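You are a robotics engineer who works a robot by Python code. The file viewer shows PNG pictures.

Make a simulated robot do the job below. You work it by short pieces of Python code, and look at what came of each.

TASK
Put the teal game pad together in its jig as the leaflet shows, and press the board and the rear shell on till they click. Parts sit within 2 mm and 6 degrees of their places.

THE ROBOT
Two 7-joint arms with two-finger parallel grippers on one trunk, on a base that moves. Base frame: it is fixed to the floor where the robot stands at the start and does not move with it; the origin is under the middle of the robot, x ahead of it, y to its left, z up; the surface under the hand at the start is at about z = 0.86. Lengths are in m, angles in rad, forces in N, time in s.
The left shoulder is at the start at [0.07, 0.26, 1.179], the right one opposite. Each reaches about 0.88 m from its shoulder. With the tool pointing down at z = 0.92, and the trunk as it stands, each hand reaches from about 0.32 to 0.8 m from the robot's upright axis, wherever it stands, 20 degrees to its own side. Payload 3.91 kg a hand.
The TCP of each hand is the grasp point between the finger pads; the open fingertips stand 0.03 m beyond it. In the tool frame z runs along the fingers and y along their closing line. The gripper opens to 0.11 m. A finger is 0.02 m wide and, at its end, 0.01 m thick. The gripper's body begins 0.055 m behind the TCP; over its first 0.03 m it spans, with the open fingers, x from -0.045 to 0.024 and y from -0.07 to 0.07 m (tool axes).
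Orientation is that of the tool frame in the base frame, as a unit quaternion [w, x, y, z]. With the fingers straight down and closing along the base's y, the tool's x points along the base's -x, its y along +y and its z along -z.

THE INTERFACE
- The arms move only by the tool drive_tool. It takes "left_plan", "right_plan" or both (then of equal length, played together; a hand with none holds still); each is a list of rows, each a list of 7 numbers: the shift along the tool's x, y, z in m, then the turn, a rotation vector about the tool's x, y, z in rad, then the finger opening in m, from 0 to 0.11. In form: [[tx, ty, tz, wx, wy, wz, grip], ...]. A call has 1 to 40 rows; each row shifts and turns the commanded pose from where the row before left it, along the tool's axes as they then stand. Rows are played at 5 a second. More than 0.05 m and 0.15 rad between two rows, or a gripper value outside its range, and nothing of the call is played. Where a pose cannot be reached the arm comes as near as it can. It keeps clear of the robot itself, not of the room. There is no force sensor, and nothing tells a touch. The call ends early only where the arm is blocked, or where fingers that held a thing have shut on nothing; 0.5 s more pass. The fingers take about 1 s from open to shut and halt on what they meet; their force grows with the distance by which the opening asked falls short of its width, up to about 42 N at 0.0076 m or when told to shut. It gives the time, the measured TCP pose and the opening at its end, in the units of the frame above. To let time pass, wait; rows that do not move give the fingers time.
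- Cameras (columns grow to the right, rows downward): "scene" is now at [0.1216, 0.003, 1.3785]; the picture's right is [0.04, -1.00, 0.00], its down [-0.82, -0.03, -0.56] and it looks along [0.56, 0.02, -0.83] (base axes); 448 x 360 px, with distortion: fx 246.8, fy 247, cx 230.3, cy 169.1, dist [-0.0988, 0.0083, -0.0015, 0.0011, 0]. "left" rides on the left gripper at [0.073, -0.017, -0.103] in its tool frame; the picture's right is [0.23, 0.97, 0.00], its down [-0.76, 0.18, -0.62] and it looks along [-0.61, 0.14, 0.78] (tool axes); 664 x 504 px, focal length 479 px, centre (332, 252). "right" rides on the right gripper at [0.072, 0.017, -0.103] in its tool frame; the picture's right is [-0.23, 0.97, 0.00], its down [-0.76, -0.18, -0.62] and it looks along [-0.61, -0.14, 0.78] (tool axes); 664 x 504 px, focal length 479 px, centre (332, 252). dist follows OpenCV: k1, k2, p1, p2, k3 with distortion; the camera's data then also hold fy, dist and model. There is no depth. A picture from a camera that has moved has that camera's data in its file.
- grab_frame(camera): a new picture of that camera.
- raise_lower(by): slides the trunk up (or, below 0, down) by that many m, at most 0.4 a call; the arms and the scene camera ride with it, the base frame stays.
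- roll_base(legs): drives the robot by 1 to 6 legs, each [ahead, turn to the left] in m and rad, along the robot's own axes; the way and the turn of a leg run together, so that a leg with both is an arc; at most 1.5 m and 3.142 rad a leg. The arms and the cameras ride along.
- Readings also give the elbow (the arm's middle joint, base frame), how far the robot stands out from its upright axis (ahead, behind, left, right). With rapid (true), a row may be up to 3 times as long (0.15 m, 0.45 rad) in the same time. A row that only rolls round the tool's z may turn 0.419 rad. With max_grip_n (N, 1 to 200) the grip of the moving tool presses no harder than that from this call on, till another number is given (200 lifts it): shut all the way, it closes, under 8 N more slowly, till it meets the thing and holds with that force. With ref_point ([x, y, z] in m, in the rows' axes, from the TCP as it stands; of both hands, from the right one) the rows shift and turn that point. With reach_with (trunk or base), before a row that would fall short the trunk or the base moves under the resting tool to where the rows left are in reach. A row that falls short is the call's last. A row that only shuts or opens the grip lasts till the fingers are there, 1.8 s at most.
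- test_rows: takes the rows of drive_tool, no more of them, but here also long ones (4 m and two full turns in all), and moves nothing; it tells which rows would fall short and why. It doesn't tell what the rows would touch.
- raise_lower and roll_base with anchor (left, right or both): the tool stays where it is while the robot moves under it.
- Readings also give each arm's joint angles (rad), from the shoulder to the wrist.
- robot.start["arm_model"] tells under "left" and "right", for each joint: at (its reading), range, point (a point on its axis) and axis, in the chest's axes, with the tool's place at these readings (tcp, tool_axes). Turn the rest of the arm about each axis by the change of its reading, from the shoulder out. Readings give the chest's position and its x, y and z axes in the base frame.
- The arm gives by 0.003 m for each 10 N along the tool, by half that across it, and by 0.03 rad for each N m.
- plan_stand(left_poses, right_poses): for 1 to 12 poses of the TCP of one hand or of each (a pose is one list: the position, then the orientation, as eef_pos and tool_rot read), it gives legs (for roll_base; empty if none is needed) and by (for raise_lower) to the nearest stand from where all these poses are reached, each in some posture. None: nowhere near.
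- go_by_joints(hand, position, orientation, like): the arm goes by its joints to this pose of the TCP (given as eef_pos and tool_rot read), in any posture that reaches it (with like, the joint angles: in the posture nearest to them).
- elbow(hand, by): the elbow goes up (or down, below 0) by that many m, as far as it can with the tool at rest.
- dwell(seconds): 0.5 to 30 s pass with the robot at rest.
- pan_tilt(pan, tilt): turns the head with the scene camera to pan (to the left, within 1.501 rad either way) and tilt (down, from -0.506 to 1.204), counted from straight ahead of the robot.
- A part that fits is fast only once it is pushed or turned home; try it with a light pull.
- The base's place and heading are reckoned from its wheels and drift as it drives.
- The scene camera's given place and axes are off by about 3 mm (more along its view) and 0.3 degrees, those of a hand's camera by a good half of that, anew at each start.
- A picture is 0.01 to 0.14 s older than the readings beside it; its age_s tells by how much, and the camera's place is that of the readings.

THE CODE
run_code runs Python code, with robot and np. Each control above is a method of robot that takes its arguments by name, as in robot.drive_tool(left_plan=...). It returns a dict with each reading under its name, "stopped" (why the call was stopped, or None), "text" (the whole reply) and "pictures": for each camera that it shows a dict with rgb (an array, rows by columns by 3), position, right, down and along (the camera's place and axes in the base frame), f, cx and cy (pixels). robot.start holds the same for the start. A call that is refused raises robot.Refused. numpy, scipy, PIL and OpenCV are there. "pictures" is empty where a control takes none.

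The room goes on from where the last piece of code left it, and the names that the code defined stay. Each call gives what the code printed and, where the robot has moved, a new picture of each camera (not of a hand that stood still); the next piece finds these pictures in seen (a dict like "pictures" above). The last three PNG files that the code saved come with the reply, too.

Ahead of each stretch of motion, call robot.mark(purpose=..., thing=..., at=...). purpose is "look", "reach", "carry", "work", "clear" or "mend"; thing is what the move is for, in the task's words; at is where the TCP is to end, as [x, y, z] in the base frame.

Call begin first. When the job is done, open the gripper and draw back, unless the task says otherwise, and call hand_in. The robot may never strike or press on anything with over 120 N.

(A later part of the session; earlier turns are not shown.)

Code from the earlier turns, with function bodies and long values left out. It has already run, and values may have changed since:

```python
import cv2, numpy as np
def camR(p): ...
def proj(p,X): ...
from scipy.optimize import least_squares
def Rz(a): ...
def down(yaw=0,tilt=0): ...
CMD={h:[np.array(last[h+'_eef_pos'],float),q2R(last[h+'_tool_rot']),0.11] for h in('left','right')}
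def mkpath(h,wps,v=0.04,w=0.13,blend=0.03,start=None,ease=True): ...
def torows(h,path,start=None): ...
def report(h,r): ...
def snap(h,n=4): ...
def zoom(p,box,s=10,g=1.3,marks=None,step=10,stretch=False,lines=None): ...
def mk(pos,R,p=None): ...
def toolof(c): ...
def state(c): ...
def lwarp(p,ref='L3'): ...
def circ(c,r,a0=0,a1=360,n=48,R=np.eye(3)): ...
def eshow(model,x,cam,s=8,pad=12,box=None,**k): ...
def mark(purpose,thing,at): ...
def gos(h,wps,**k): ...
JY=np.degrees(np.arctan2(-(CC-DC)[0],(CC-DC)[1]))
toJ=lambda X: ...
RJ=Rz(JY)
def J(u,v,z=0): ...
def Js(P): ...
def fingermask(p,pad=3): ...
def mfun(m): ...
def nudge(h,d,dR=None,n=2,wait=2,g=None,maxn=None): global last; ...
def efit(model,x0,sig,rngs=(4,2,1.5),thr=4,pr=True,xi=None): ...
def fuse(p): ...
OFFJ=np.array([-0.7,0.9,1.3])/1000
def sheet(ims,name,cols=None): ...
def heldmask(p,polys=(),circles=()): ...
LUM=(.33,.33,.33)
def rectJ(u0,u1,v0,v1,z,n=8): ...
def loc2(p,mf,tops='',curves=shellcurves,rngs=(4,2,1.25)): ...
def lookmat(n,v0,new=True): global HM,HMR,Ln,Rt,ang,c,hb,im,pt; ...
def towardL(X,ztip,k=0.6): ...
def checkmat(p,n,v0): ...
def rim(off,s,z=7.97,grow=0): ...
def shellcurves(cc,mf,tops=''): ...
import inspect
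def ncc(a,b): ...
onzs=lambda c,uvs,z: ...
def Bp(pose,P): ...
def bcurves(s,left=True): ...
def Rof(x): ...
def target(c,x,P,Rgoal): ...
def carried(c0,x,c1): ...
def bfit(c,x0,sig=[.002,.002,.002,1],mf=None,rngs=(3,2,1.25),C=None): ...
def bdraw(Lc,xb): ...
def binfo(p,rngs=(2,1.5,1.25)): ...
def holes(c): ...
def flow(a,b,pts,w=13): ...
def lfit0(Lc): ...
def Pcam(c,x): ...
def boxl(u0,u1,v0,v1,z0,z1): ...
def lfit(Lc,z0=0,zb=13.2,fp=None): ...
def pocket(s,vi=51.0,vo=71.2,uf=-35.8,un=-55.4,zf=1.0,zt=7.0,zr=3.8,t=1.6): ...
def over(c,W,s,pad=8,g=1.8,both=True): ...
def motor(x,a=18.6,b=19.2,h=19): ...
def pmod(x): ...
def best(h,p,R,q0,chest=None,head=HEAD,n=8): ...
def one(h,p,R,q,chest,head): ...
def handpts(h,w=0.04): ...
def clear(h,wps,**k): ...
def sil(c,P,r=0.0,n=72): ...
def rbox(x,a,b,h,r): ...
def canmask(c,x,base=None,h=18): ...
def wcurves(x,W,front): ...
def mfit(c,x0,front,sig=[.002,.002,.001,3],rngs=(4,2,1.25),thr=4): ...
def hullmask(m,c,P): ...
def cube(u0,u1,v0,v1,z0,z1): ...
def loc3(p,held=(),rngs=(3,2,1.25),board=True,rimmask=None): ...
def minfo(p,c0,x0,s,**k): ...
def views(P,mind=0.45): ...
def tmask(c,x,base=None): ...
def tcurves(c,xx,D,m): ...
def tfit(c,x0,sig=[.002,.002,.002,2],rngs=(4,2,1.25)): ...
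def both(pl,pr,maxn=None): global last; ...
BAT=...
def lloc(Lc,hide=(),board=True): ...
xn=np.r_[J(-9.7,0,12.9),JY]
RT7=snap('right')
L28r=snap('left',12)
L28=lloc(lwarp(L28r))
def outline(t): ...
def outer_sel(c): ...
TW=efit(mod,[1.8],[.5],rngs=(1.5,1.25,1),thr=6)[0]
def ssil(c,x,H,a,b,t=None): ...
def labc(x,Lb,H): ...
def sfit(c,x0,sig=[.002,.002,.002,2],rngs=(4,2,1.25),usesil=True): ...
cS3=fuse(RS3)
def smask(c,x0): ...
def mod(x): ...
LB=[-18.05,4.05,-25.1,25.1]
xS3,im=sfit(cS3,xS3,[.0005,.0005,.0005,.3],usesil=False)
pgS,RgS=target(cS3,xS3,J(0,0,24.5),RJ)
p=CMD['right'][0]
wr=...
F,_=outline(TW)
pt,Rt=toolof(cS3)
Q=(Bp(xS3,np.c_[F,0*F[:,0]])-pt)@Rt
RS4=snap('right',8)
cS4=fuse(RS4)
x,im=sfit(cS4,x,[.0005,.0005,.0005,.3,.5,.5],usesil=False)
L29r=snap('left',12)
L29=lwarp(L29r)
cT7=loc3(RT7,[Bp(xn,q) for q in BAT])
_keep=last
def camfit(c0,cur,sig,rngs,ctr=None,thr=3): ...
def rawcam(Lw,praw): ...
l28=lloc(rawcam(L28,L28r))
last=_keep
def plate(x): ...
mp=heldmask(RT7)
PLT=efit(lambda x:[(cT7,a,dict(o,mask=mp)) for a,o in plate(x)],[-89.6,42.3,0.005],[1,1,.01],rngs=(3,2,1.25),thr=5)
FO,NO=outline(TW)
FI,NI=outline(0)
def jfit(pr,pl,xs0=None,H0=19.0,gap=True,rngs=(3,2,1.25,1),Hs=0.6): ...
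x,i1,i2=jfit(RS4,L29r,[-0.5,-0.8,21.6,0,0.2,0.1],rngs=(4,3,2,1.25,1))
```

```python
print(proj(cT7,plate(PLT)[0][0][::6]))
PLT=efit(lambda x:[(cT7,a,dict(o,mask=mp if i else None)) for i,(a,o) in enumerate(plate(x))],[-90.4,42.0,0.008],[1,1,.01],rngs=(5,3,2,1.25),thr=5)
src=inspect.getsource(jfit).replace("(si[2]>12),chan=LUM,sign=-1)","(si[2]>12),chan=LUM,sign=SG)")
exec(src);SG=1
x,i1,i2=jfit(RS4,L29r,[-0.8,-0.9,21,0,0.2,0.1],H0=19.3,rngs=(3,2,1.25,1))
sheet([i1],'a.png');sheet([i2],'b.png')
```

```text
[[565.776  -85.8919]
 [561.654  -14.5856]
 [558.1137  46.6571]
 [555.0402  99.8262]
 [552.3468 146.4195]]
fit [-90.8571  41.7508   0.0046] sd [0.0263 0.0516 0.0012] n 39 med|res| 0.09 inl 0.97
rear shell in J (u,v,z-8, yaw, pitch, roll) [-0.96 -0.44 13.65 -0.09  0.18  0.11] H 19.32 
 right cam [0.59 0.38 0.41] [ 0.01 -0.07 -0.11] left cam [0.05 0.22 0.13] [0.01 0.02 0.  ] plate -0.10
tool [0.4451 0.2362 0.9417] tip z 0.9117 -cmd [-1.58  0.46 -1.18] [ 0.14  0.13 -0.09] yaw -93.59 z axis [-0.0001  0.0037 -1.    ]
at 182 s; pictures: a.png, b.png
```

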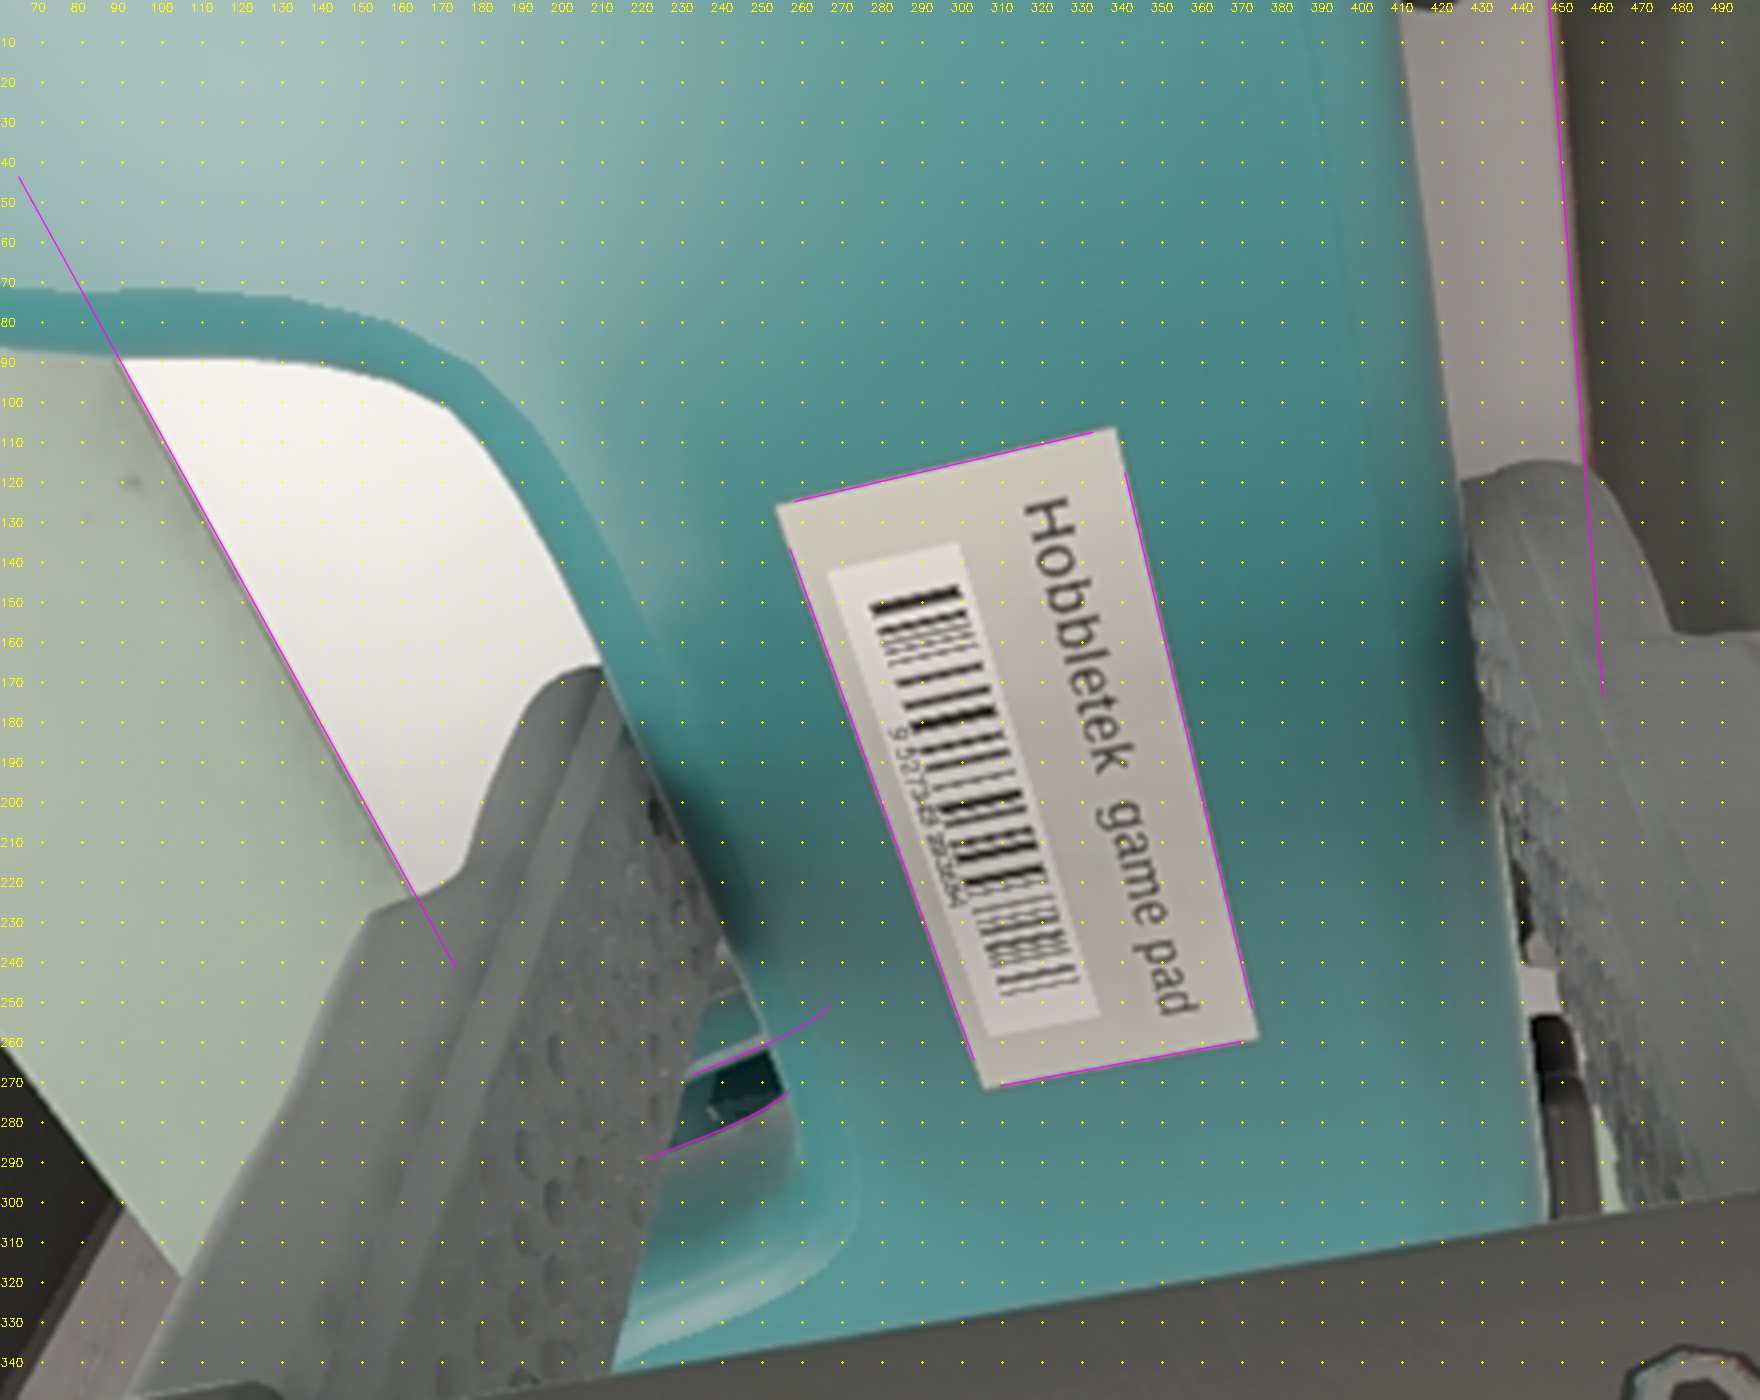

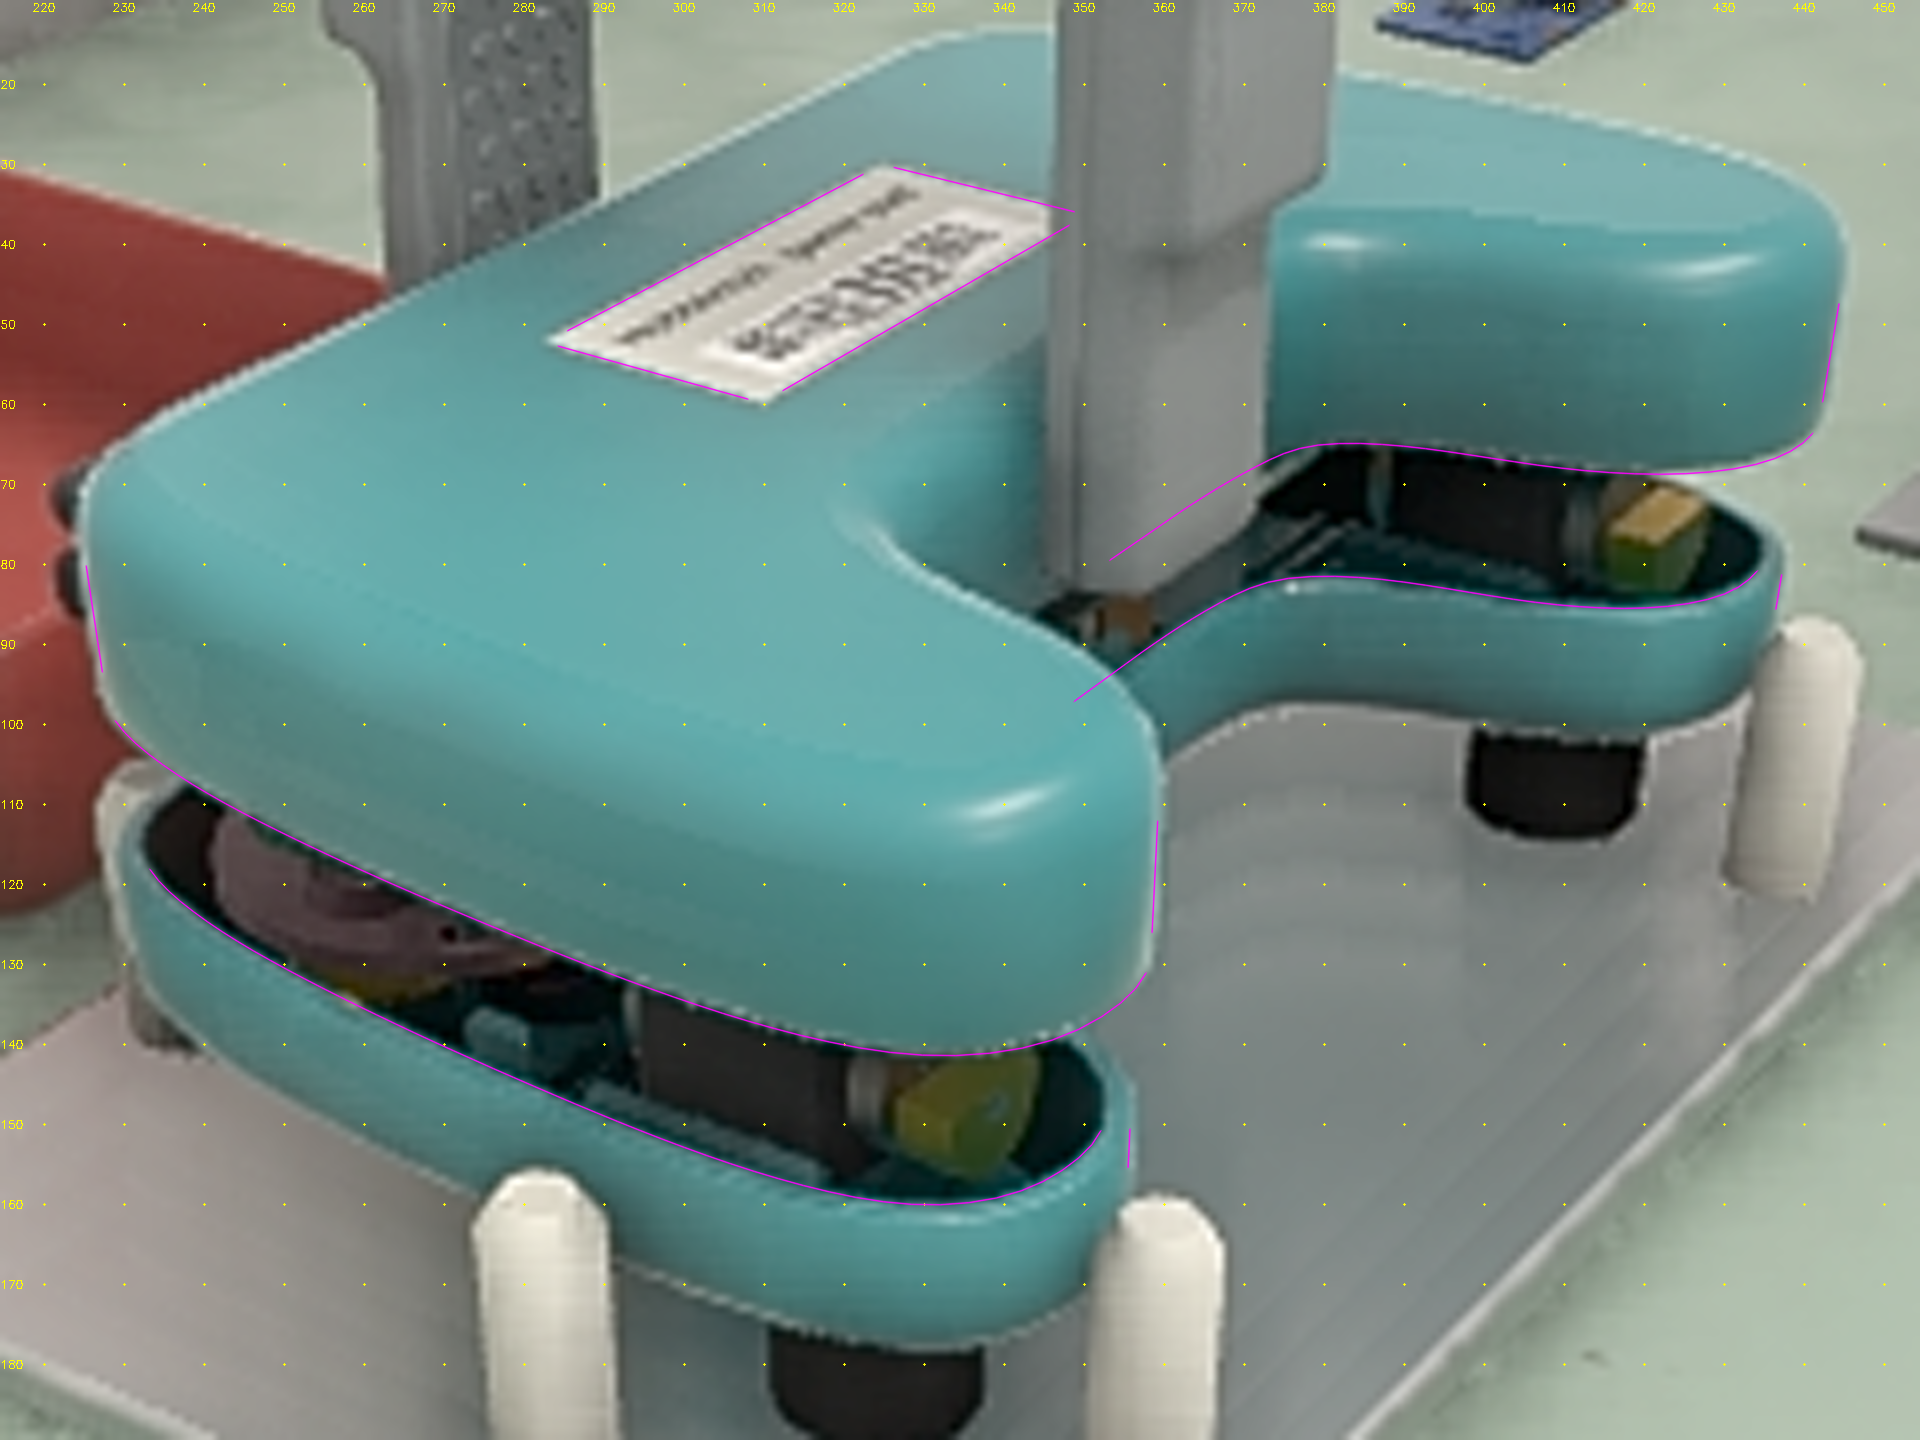

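```python
nudge('right',RJ@np.array([0.25,0.5,-11])/1000,n=3,wait=1)
RS5=snap('right',8);L30r=snap('left',12)
xs=carried(cS3,xS3,fuse(RS5));print(toJ(xs[:3]),xs[3]-JY)
x,i1,i2=jfit(RS5,L30r,None,H0=19.3,Hs=0.1,rngs=(3,2,1.25,1))
sheet([zoom(RS5,(205,245,285,345),s=8,g=1.8),i1[:1000,:900]],'a.png');sheet([i2],'b.png')
```

```text
right t 182.7 pos [0.4475 0.2363 0.9311] err mm [ 0.6  0.1 -0.8] rot err deg [ 0.25  0.12 -0.06] w 0.0589 q [1.539, -0.063, -1.995, 1.393, -1.143, 0.038, -1.121] chest z 1.3178 stopped None
[ 0.6081 -0.529  13.0621] -0.1408126322983887
rear shell in J (u,v,z-8, yaw, pitch, roll) [ 0.47 -0.74  4.25 -0.26  0.11  0.12] H 19.25 
 right cam [-0.1  -0.11 -0.47] [ 0.02 -0.07 -0.12] left cam [-0.14  0.2   0.07] [-0.03  0.01 -0.01] plate -0.08
tool [0.4464 0.2359 0.9323] tip z 0.9023 -cmd [-0.49 -0.36  0.4 ] [ 0.2   0.04 -0.26] yaw -93.77 z axis [ 0.0016  0.0047 -1.    ]
at 183 s; pictures: scene, right, a.png, b.png
```

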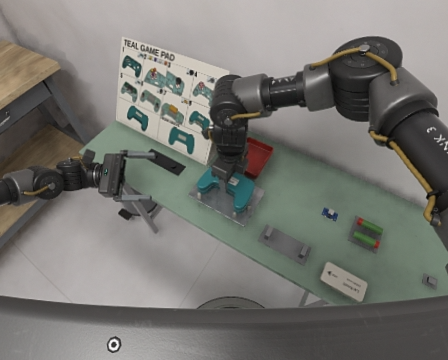

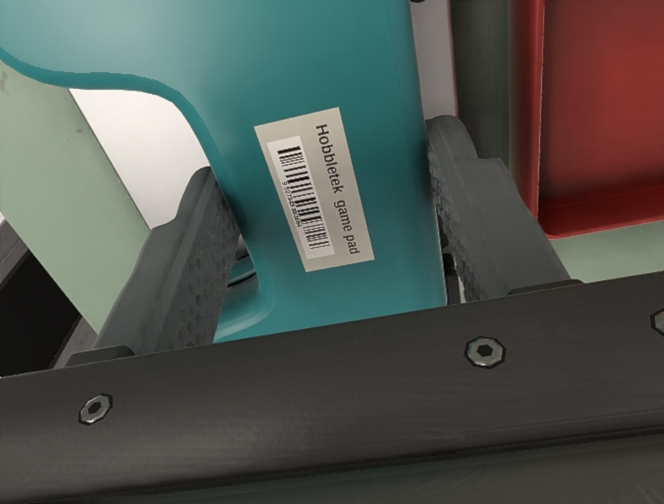

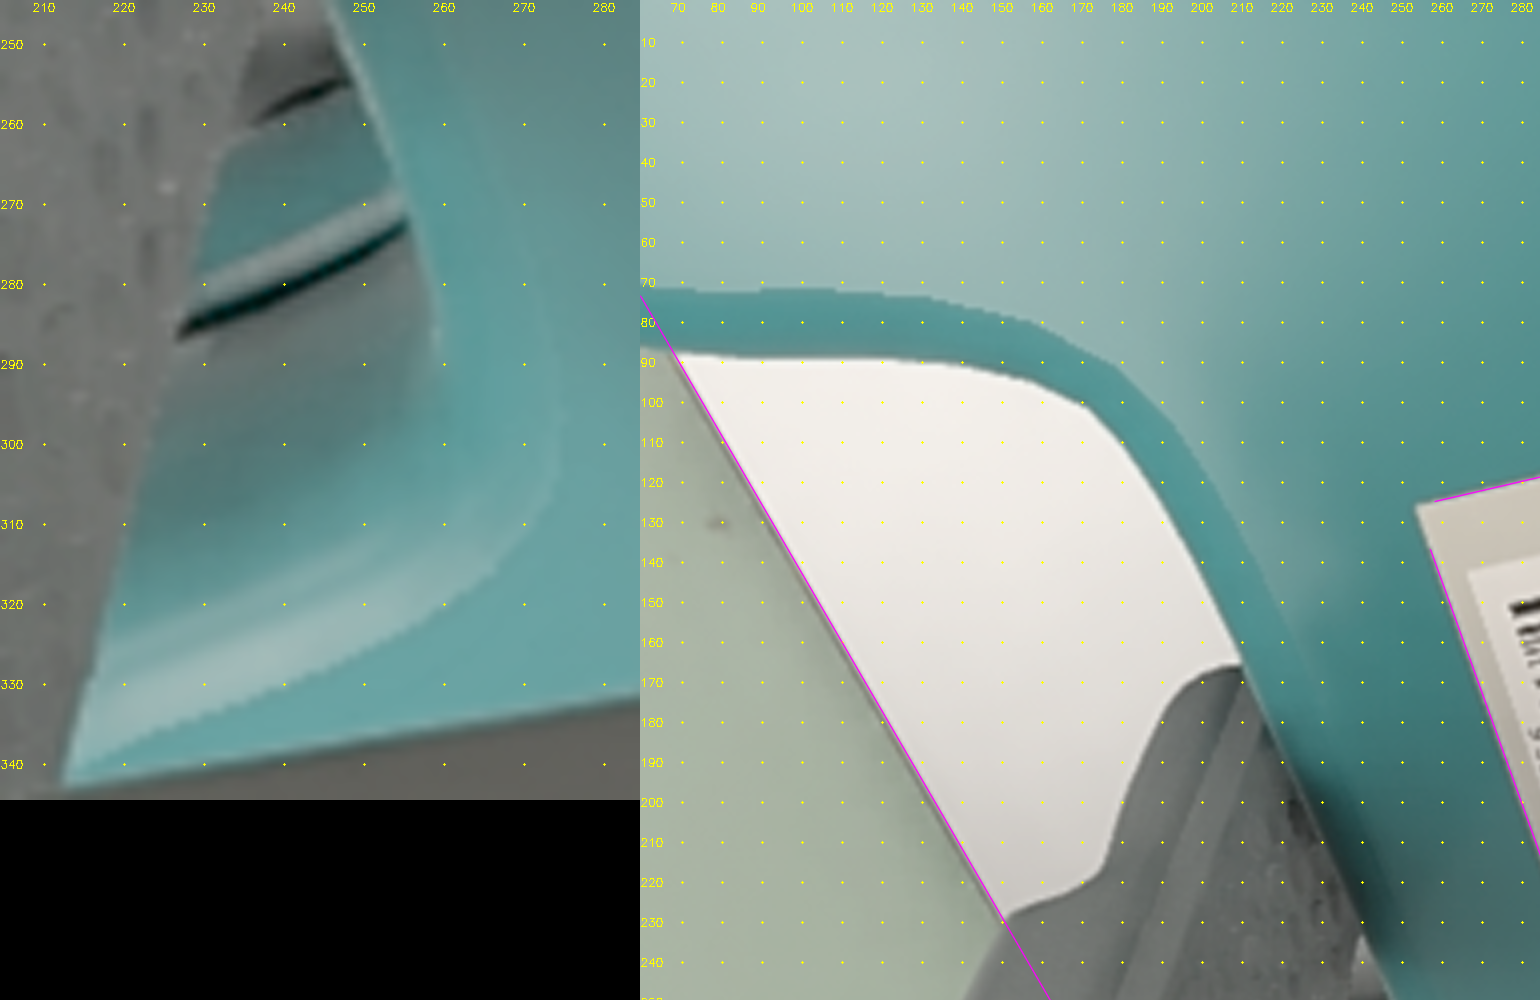

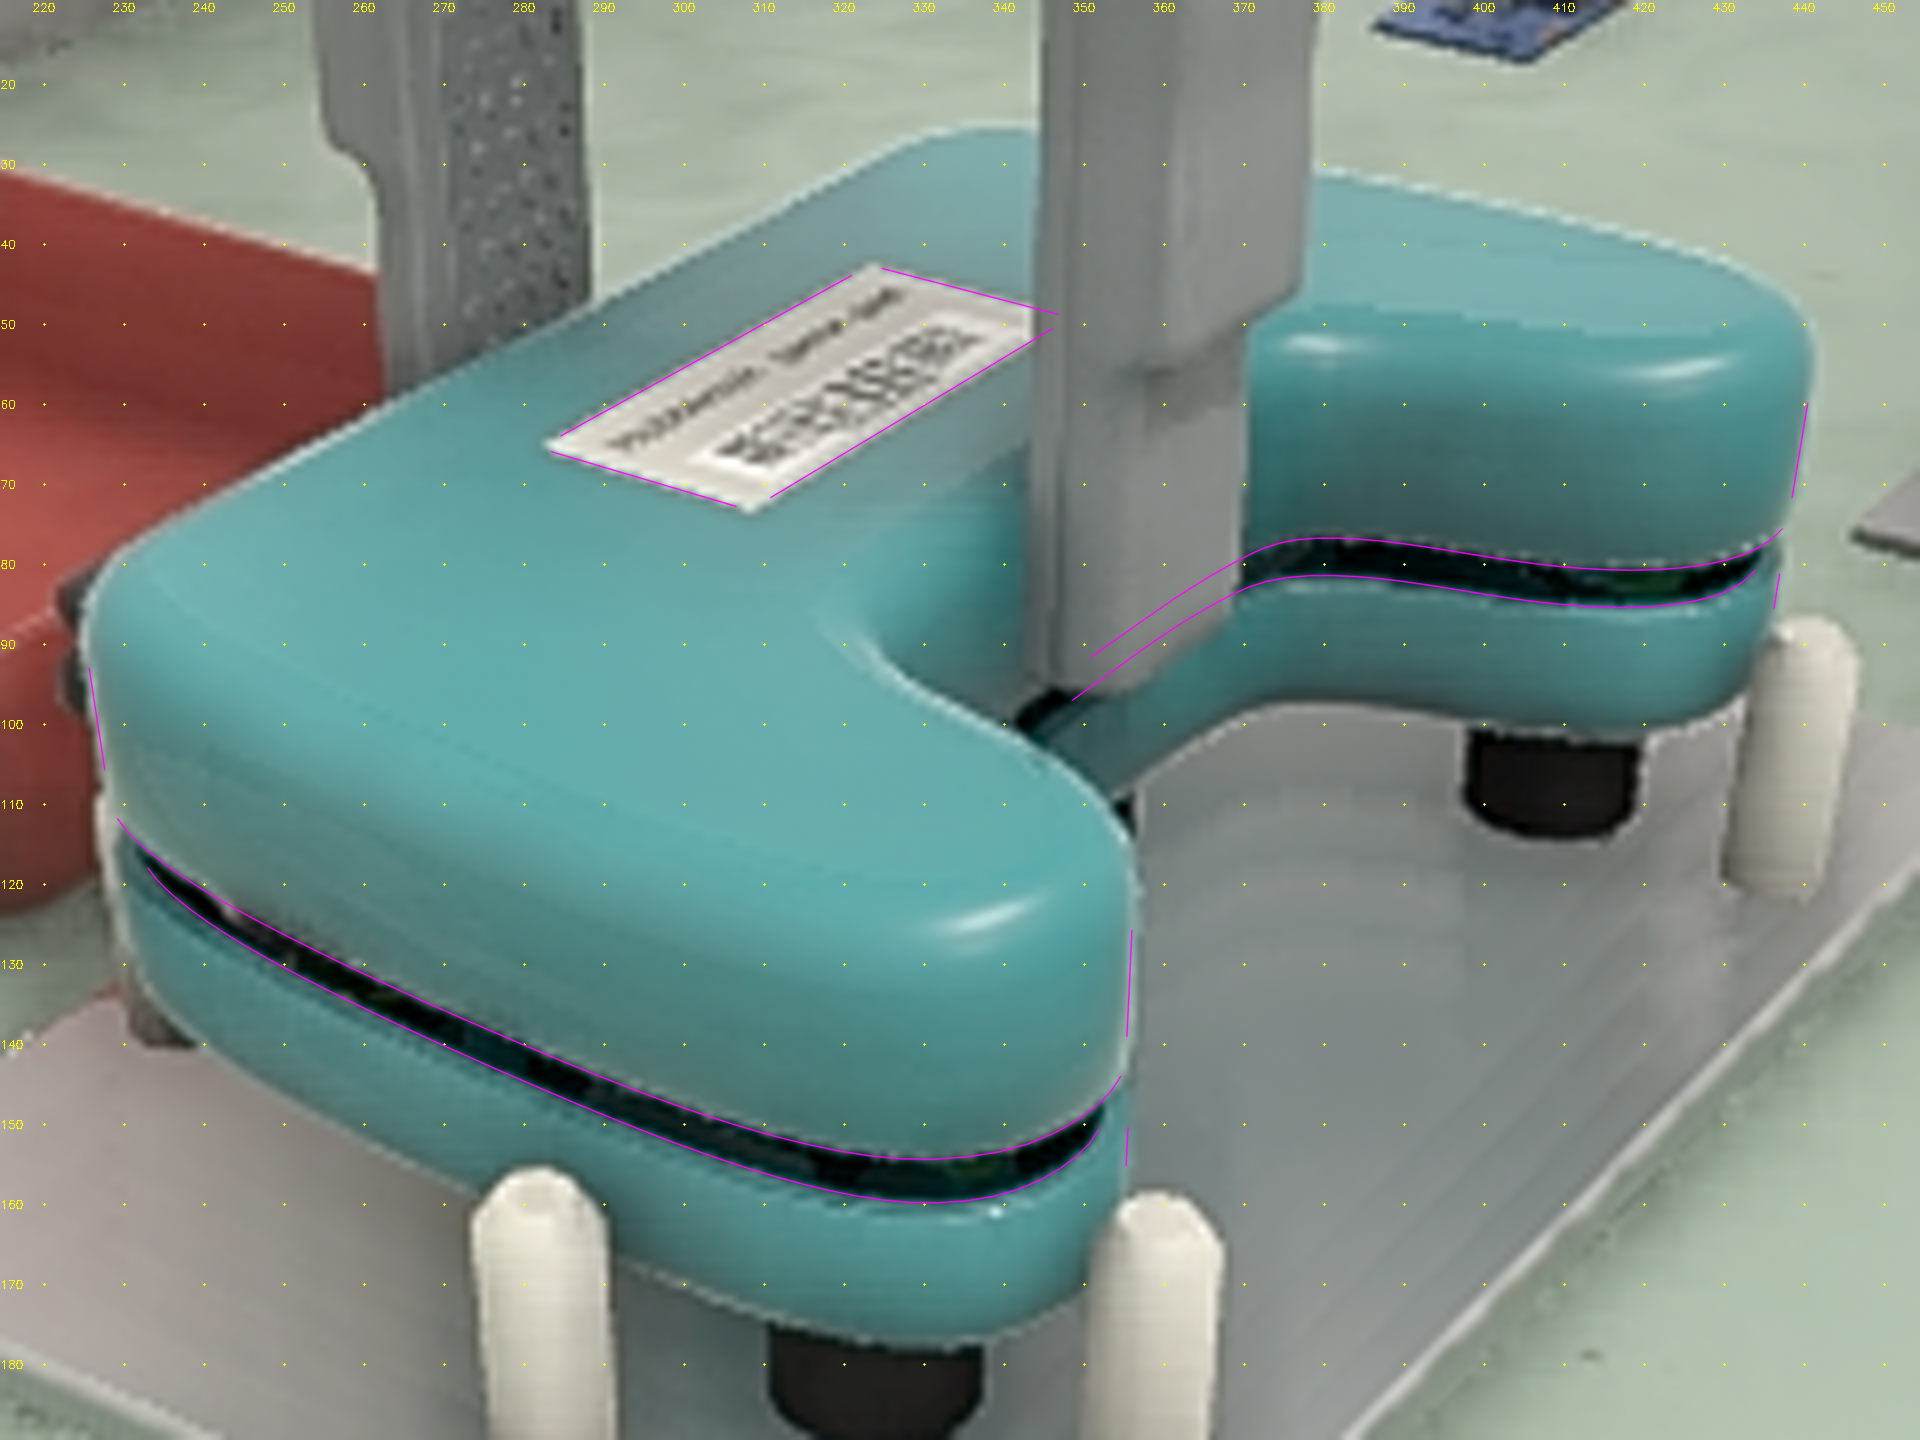

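```python
p,R,g=CMD['right'];d=RJ@np.array([-0.3,0.5,0])/1000;R=Rz(0.15)@R
path=[(p+d+[0,0,z/1000],R,g) for z in(-0.7,-2,-3.3,-4.5,-4.5)]
r=robot.drive_tool(right_plan=torows('right',path));last=r;CMD['right']=list(path[-1]);report('right',r)
RS6=snap('right',8);L31r=snap('left',12)
xs=carried(cS3,xS3,fuse(RS6));print(toJ(xs[:3]),xs[3]-JY)
x,i1,i2=jfit(RS6,L31r,None,H0=19.25,Hs=0.03,gap=False,rngs=(3,2,1.25,1))
sheet([zoom(RS6,(205,245,285,345),s=8,g=1.8)],'a.png');sheet([zoom(L31r,(215,20,455,190),s=8,g=1.4)],'b.png')
```

```text
right t 183.8 pos [0.4454 0.2379 0.9279] err mm [-1.3  1.2  0.5] rot err deg [-0.08 -0.04  0.28] w 0.0589 q [1.534, -0.075, -2.004, 1.379, -1.143, 0.04, -1.133] chest z 1.3179 stopped None
[-0.6682  0.4302  9.3015] 0.37015718929606845
rear shell in J (u,v,z-8, yaw, pitch, roll) [-0.19  0.76  0.46  0.28 -0.31  0.06] H 19.25 
 right cam [ 0.38  0.1  -0.92] [-0.04  0.02 -0.06] left cam [-0.08  0.31 -0.48] [0.02 0.   0.02] plate 0.23
tool [0.4456 0.2373 0.9281] tip z 0.8981 -cmd [-1.05  0.52  0.67] [-0.21 -0.14  0.16] yaw -93.19 z axis [ 0.0046 -0.0024 -1.    ]
at 184 s; pictures: scene, right, a.png, b.png
```

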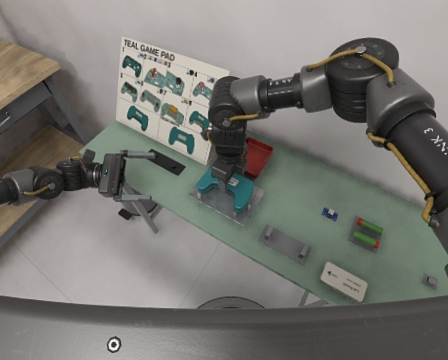

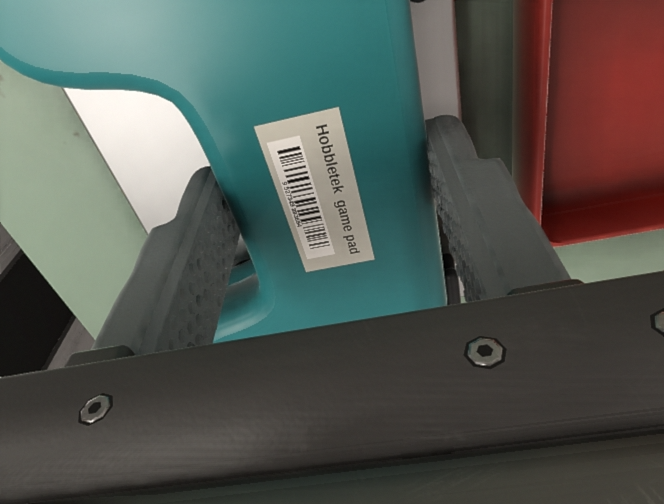

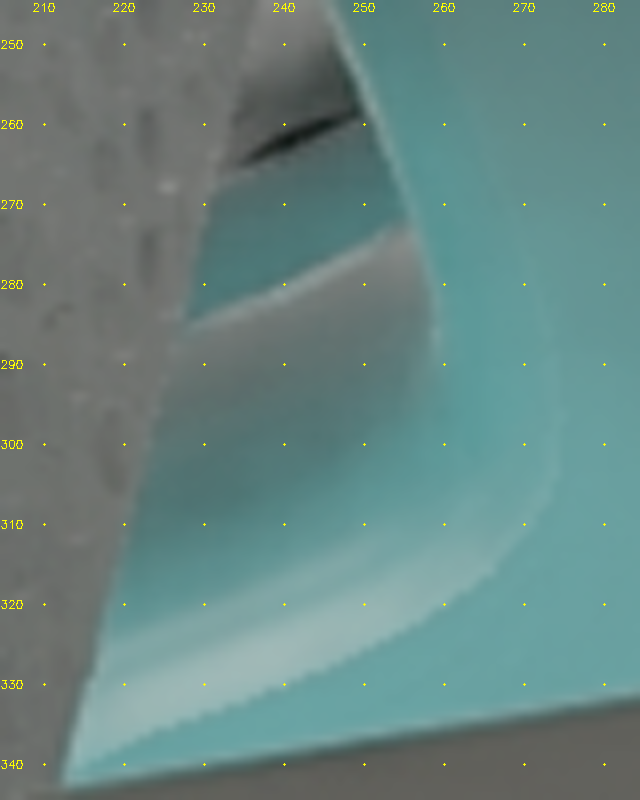

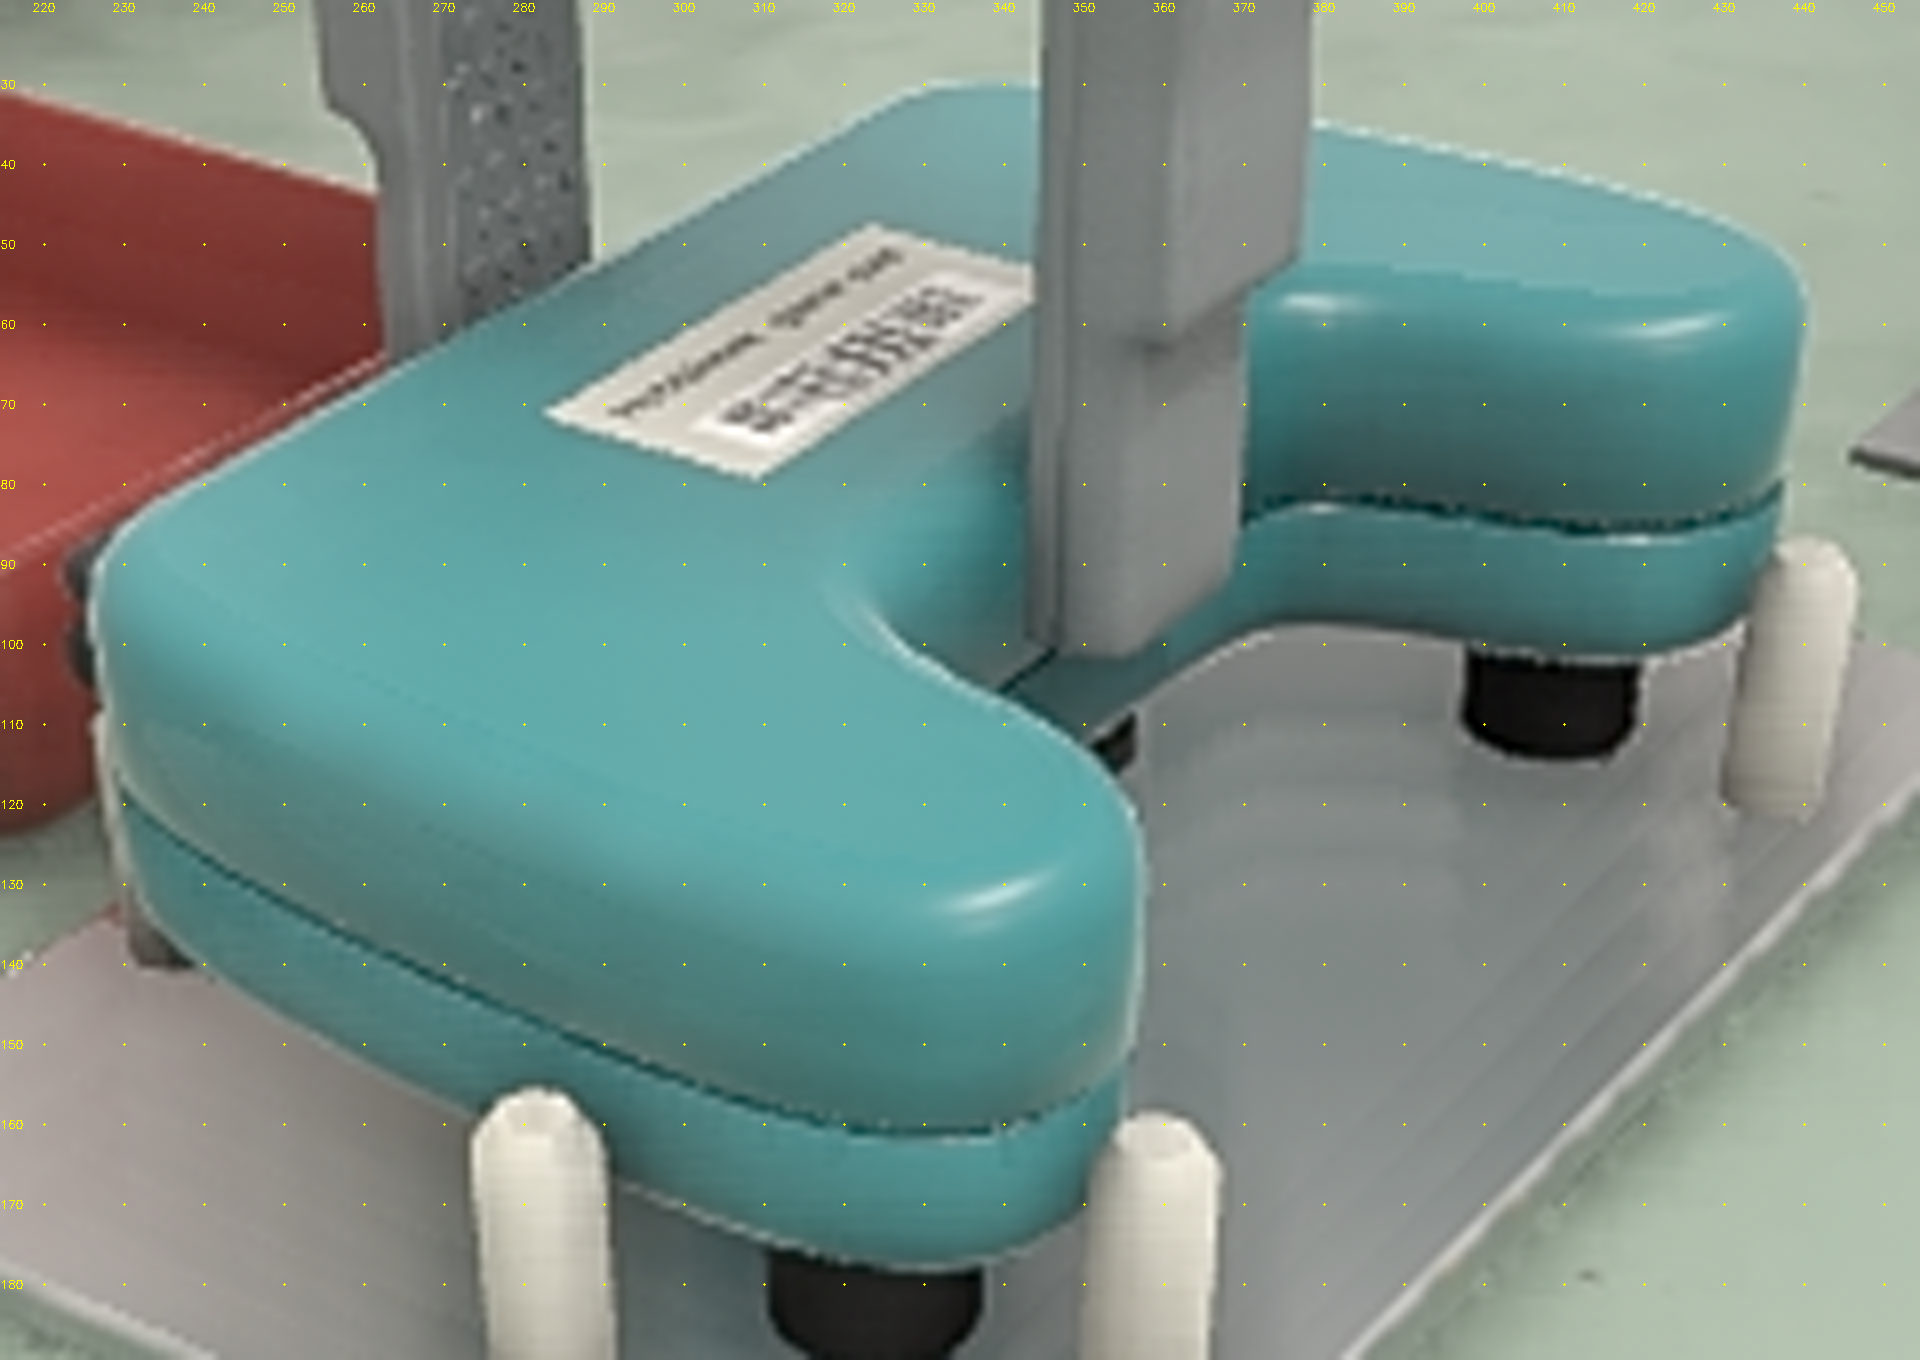

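```python
mark('work','rear shell',[0.4457,0.2368,0.9273])
nudge('right',(0,-0.0003,-0.0105),n=5,wait=1)
RS7=snap('right',8);L32r=snap('left',12)
LPT=[(284,72),(309,78),(324,49),(339,131),(379,57),(424,60)];FPT=[(281,158),(359,161),(441,89),(409,112)]
print('label in hand',flow(RS6,RS7,[(255,126),(338,107),(373,259),(306,271)]))
print('rear',flow(L31r,L32r,LPT),'\njig',flow(L31r,L32r,FPT))
sheet([zoom(RS6,(205,245,285,345),s=8,g=1.8),zoom(RS7,(205,245,285,345),s=8,g=1.8)],'a.png');sheet([zoom(L32r,(215,20,455,190),s=8,g=1.4)],'b.png')
```

```text
right t 185.1 pos [0.4474 0.2356 0.9274] err mm [ 0.7 -0.8 10.5] rot err deg [0.17 0.04 0.28] w 0.0589 q [1.529, -0.073, -2.005, 1.367, -1.138, 0.042, -1.143] chest z 1.3177 stopped None
label in hand [[0.04, 0.03], [0.04, 0.05], [0.02, 0.0], [0.01, -0.01]]
rear [[-2.48, 2.53], [-2.45, 2.51], [-2.28, 2.56], [-2.95, 2.25], [-2.81, 2.57], [-2.81, 2.4]] 
jig [[-2.51, 1.04], [-2.94, 0.88], [-2.66, 0.43], [-1.87, 0.68]]
at 185 s; pictures: scene, a.png, b.png
```

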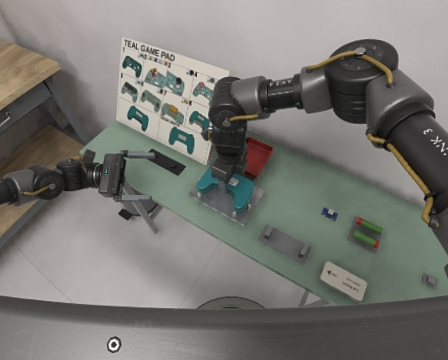

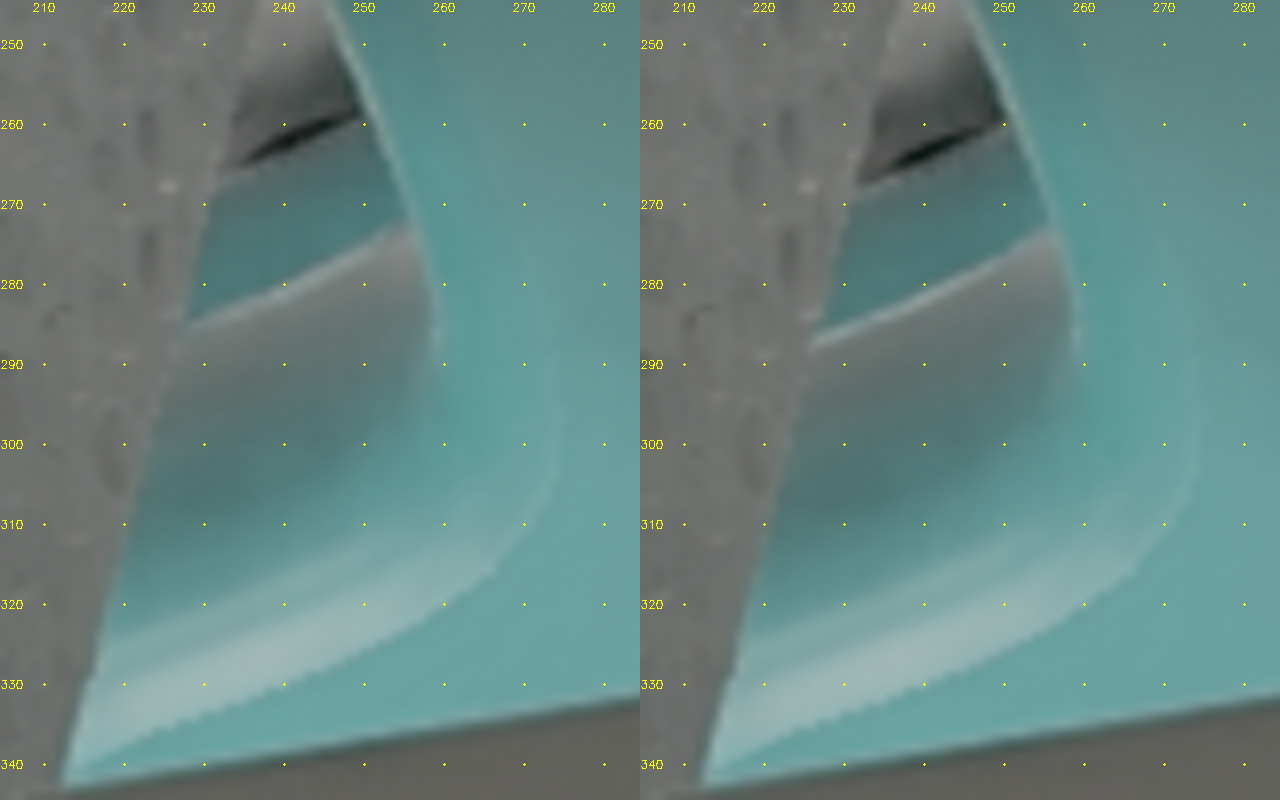

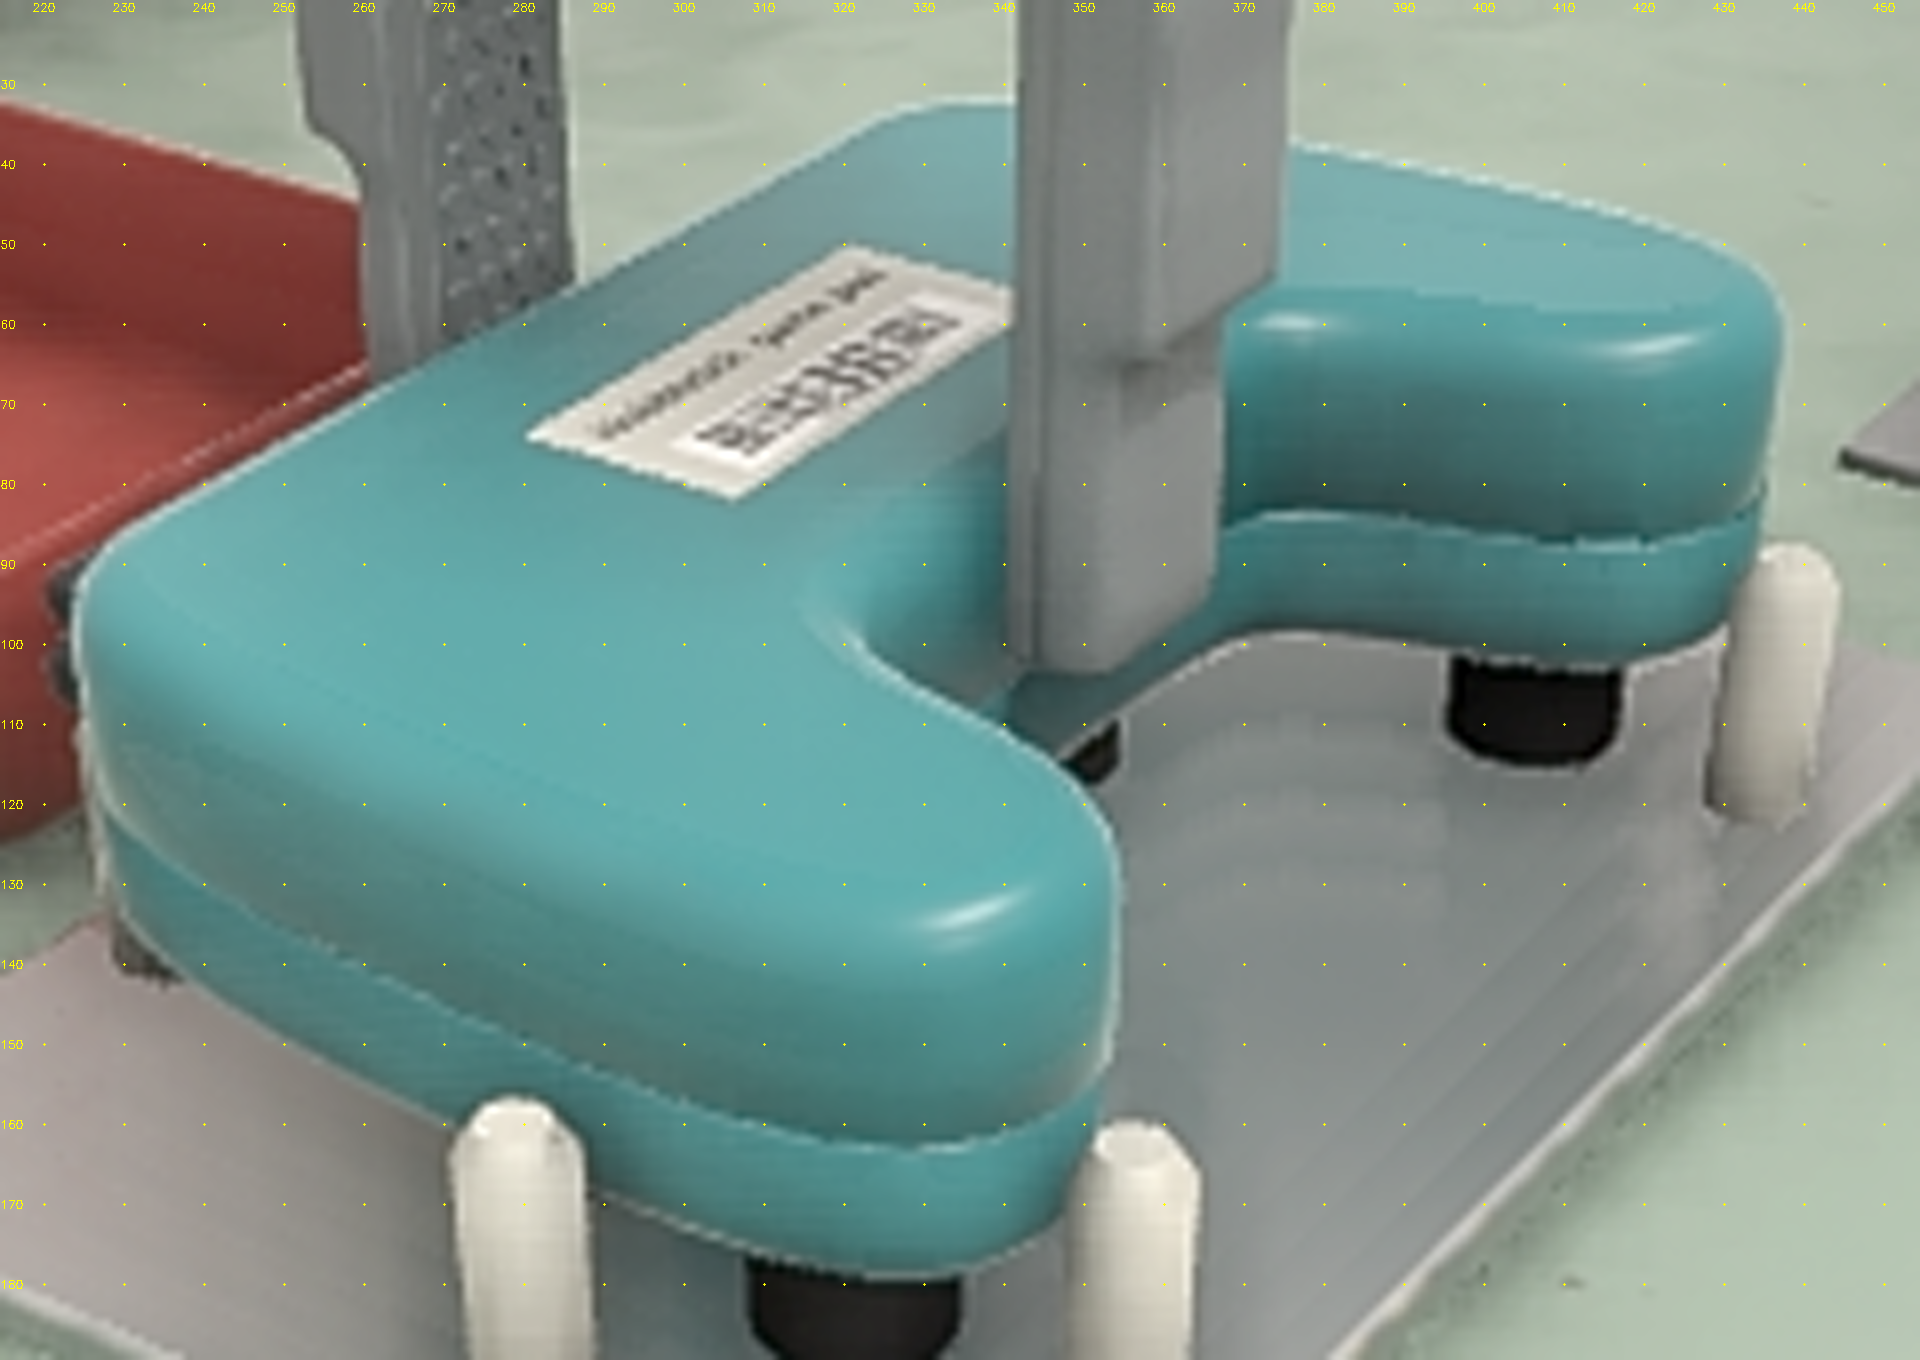

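```python
p,R,g=CMD['right']
path=[(np.r_[p[:2],z],R,g) for z in(0.915,0.9132,0.9132,0.9132,0.918,0.923,0.9265,0.9285,0.930,0.930)]
r=robot.drive_tool(right_plan=torows('right',path));last=r;CMD['right']=list(path[-1]);report('right',r)
RS8=snap('right',8);L33r=snap('left',12)
print('label in hand',flow(RS7,RS8,[(255,126),(338,107),(373,259),(306,271)]))
print('rear',flow(L32r,L33r,np.array(LPT)+[-2.5,2.5]),'\njig',flow(L32r,L33r,np.array(FPT)+[-2.5,1]))
sheet([zoom(RS7,(205,245,285,345),s=8,g=1.8),zoom(RS8,(205,245,285,345),s=8,g=1.8)],'a.png');sheet([zoom(L33r,(215,20,455,190),s=8,g=1.4)],'b.png')
```

```text
right t 187.3 pos [0.4464 0.2364 0.9271] err mm [-0.3 -0.  -2.9] rot err deg [-0.25 -0.35  0.28] w 0.0589 q [1.536, -0.073, -2.002, 1.386, -1.148, 0.033, -1.126] chest z 1.3172 stopped None
label in hand [[-0.06, -0.04], [0.02, -0.05], [-0.01, 0.0], [-0.04, 0.11]]
rear [[3.65, -3.2], [3.93, -3.01], [3.57, -3.18], [4.33, -2.33], [3.94, -2.91], [3.7, -2.48]] 
jig [[3.49, -0.88], [3.69, -0.75], [3.17, -0.19], [2.56, -0.42]]
at 187 s; pictures: scene, a.png, b.png
```

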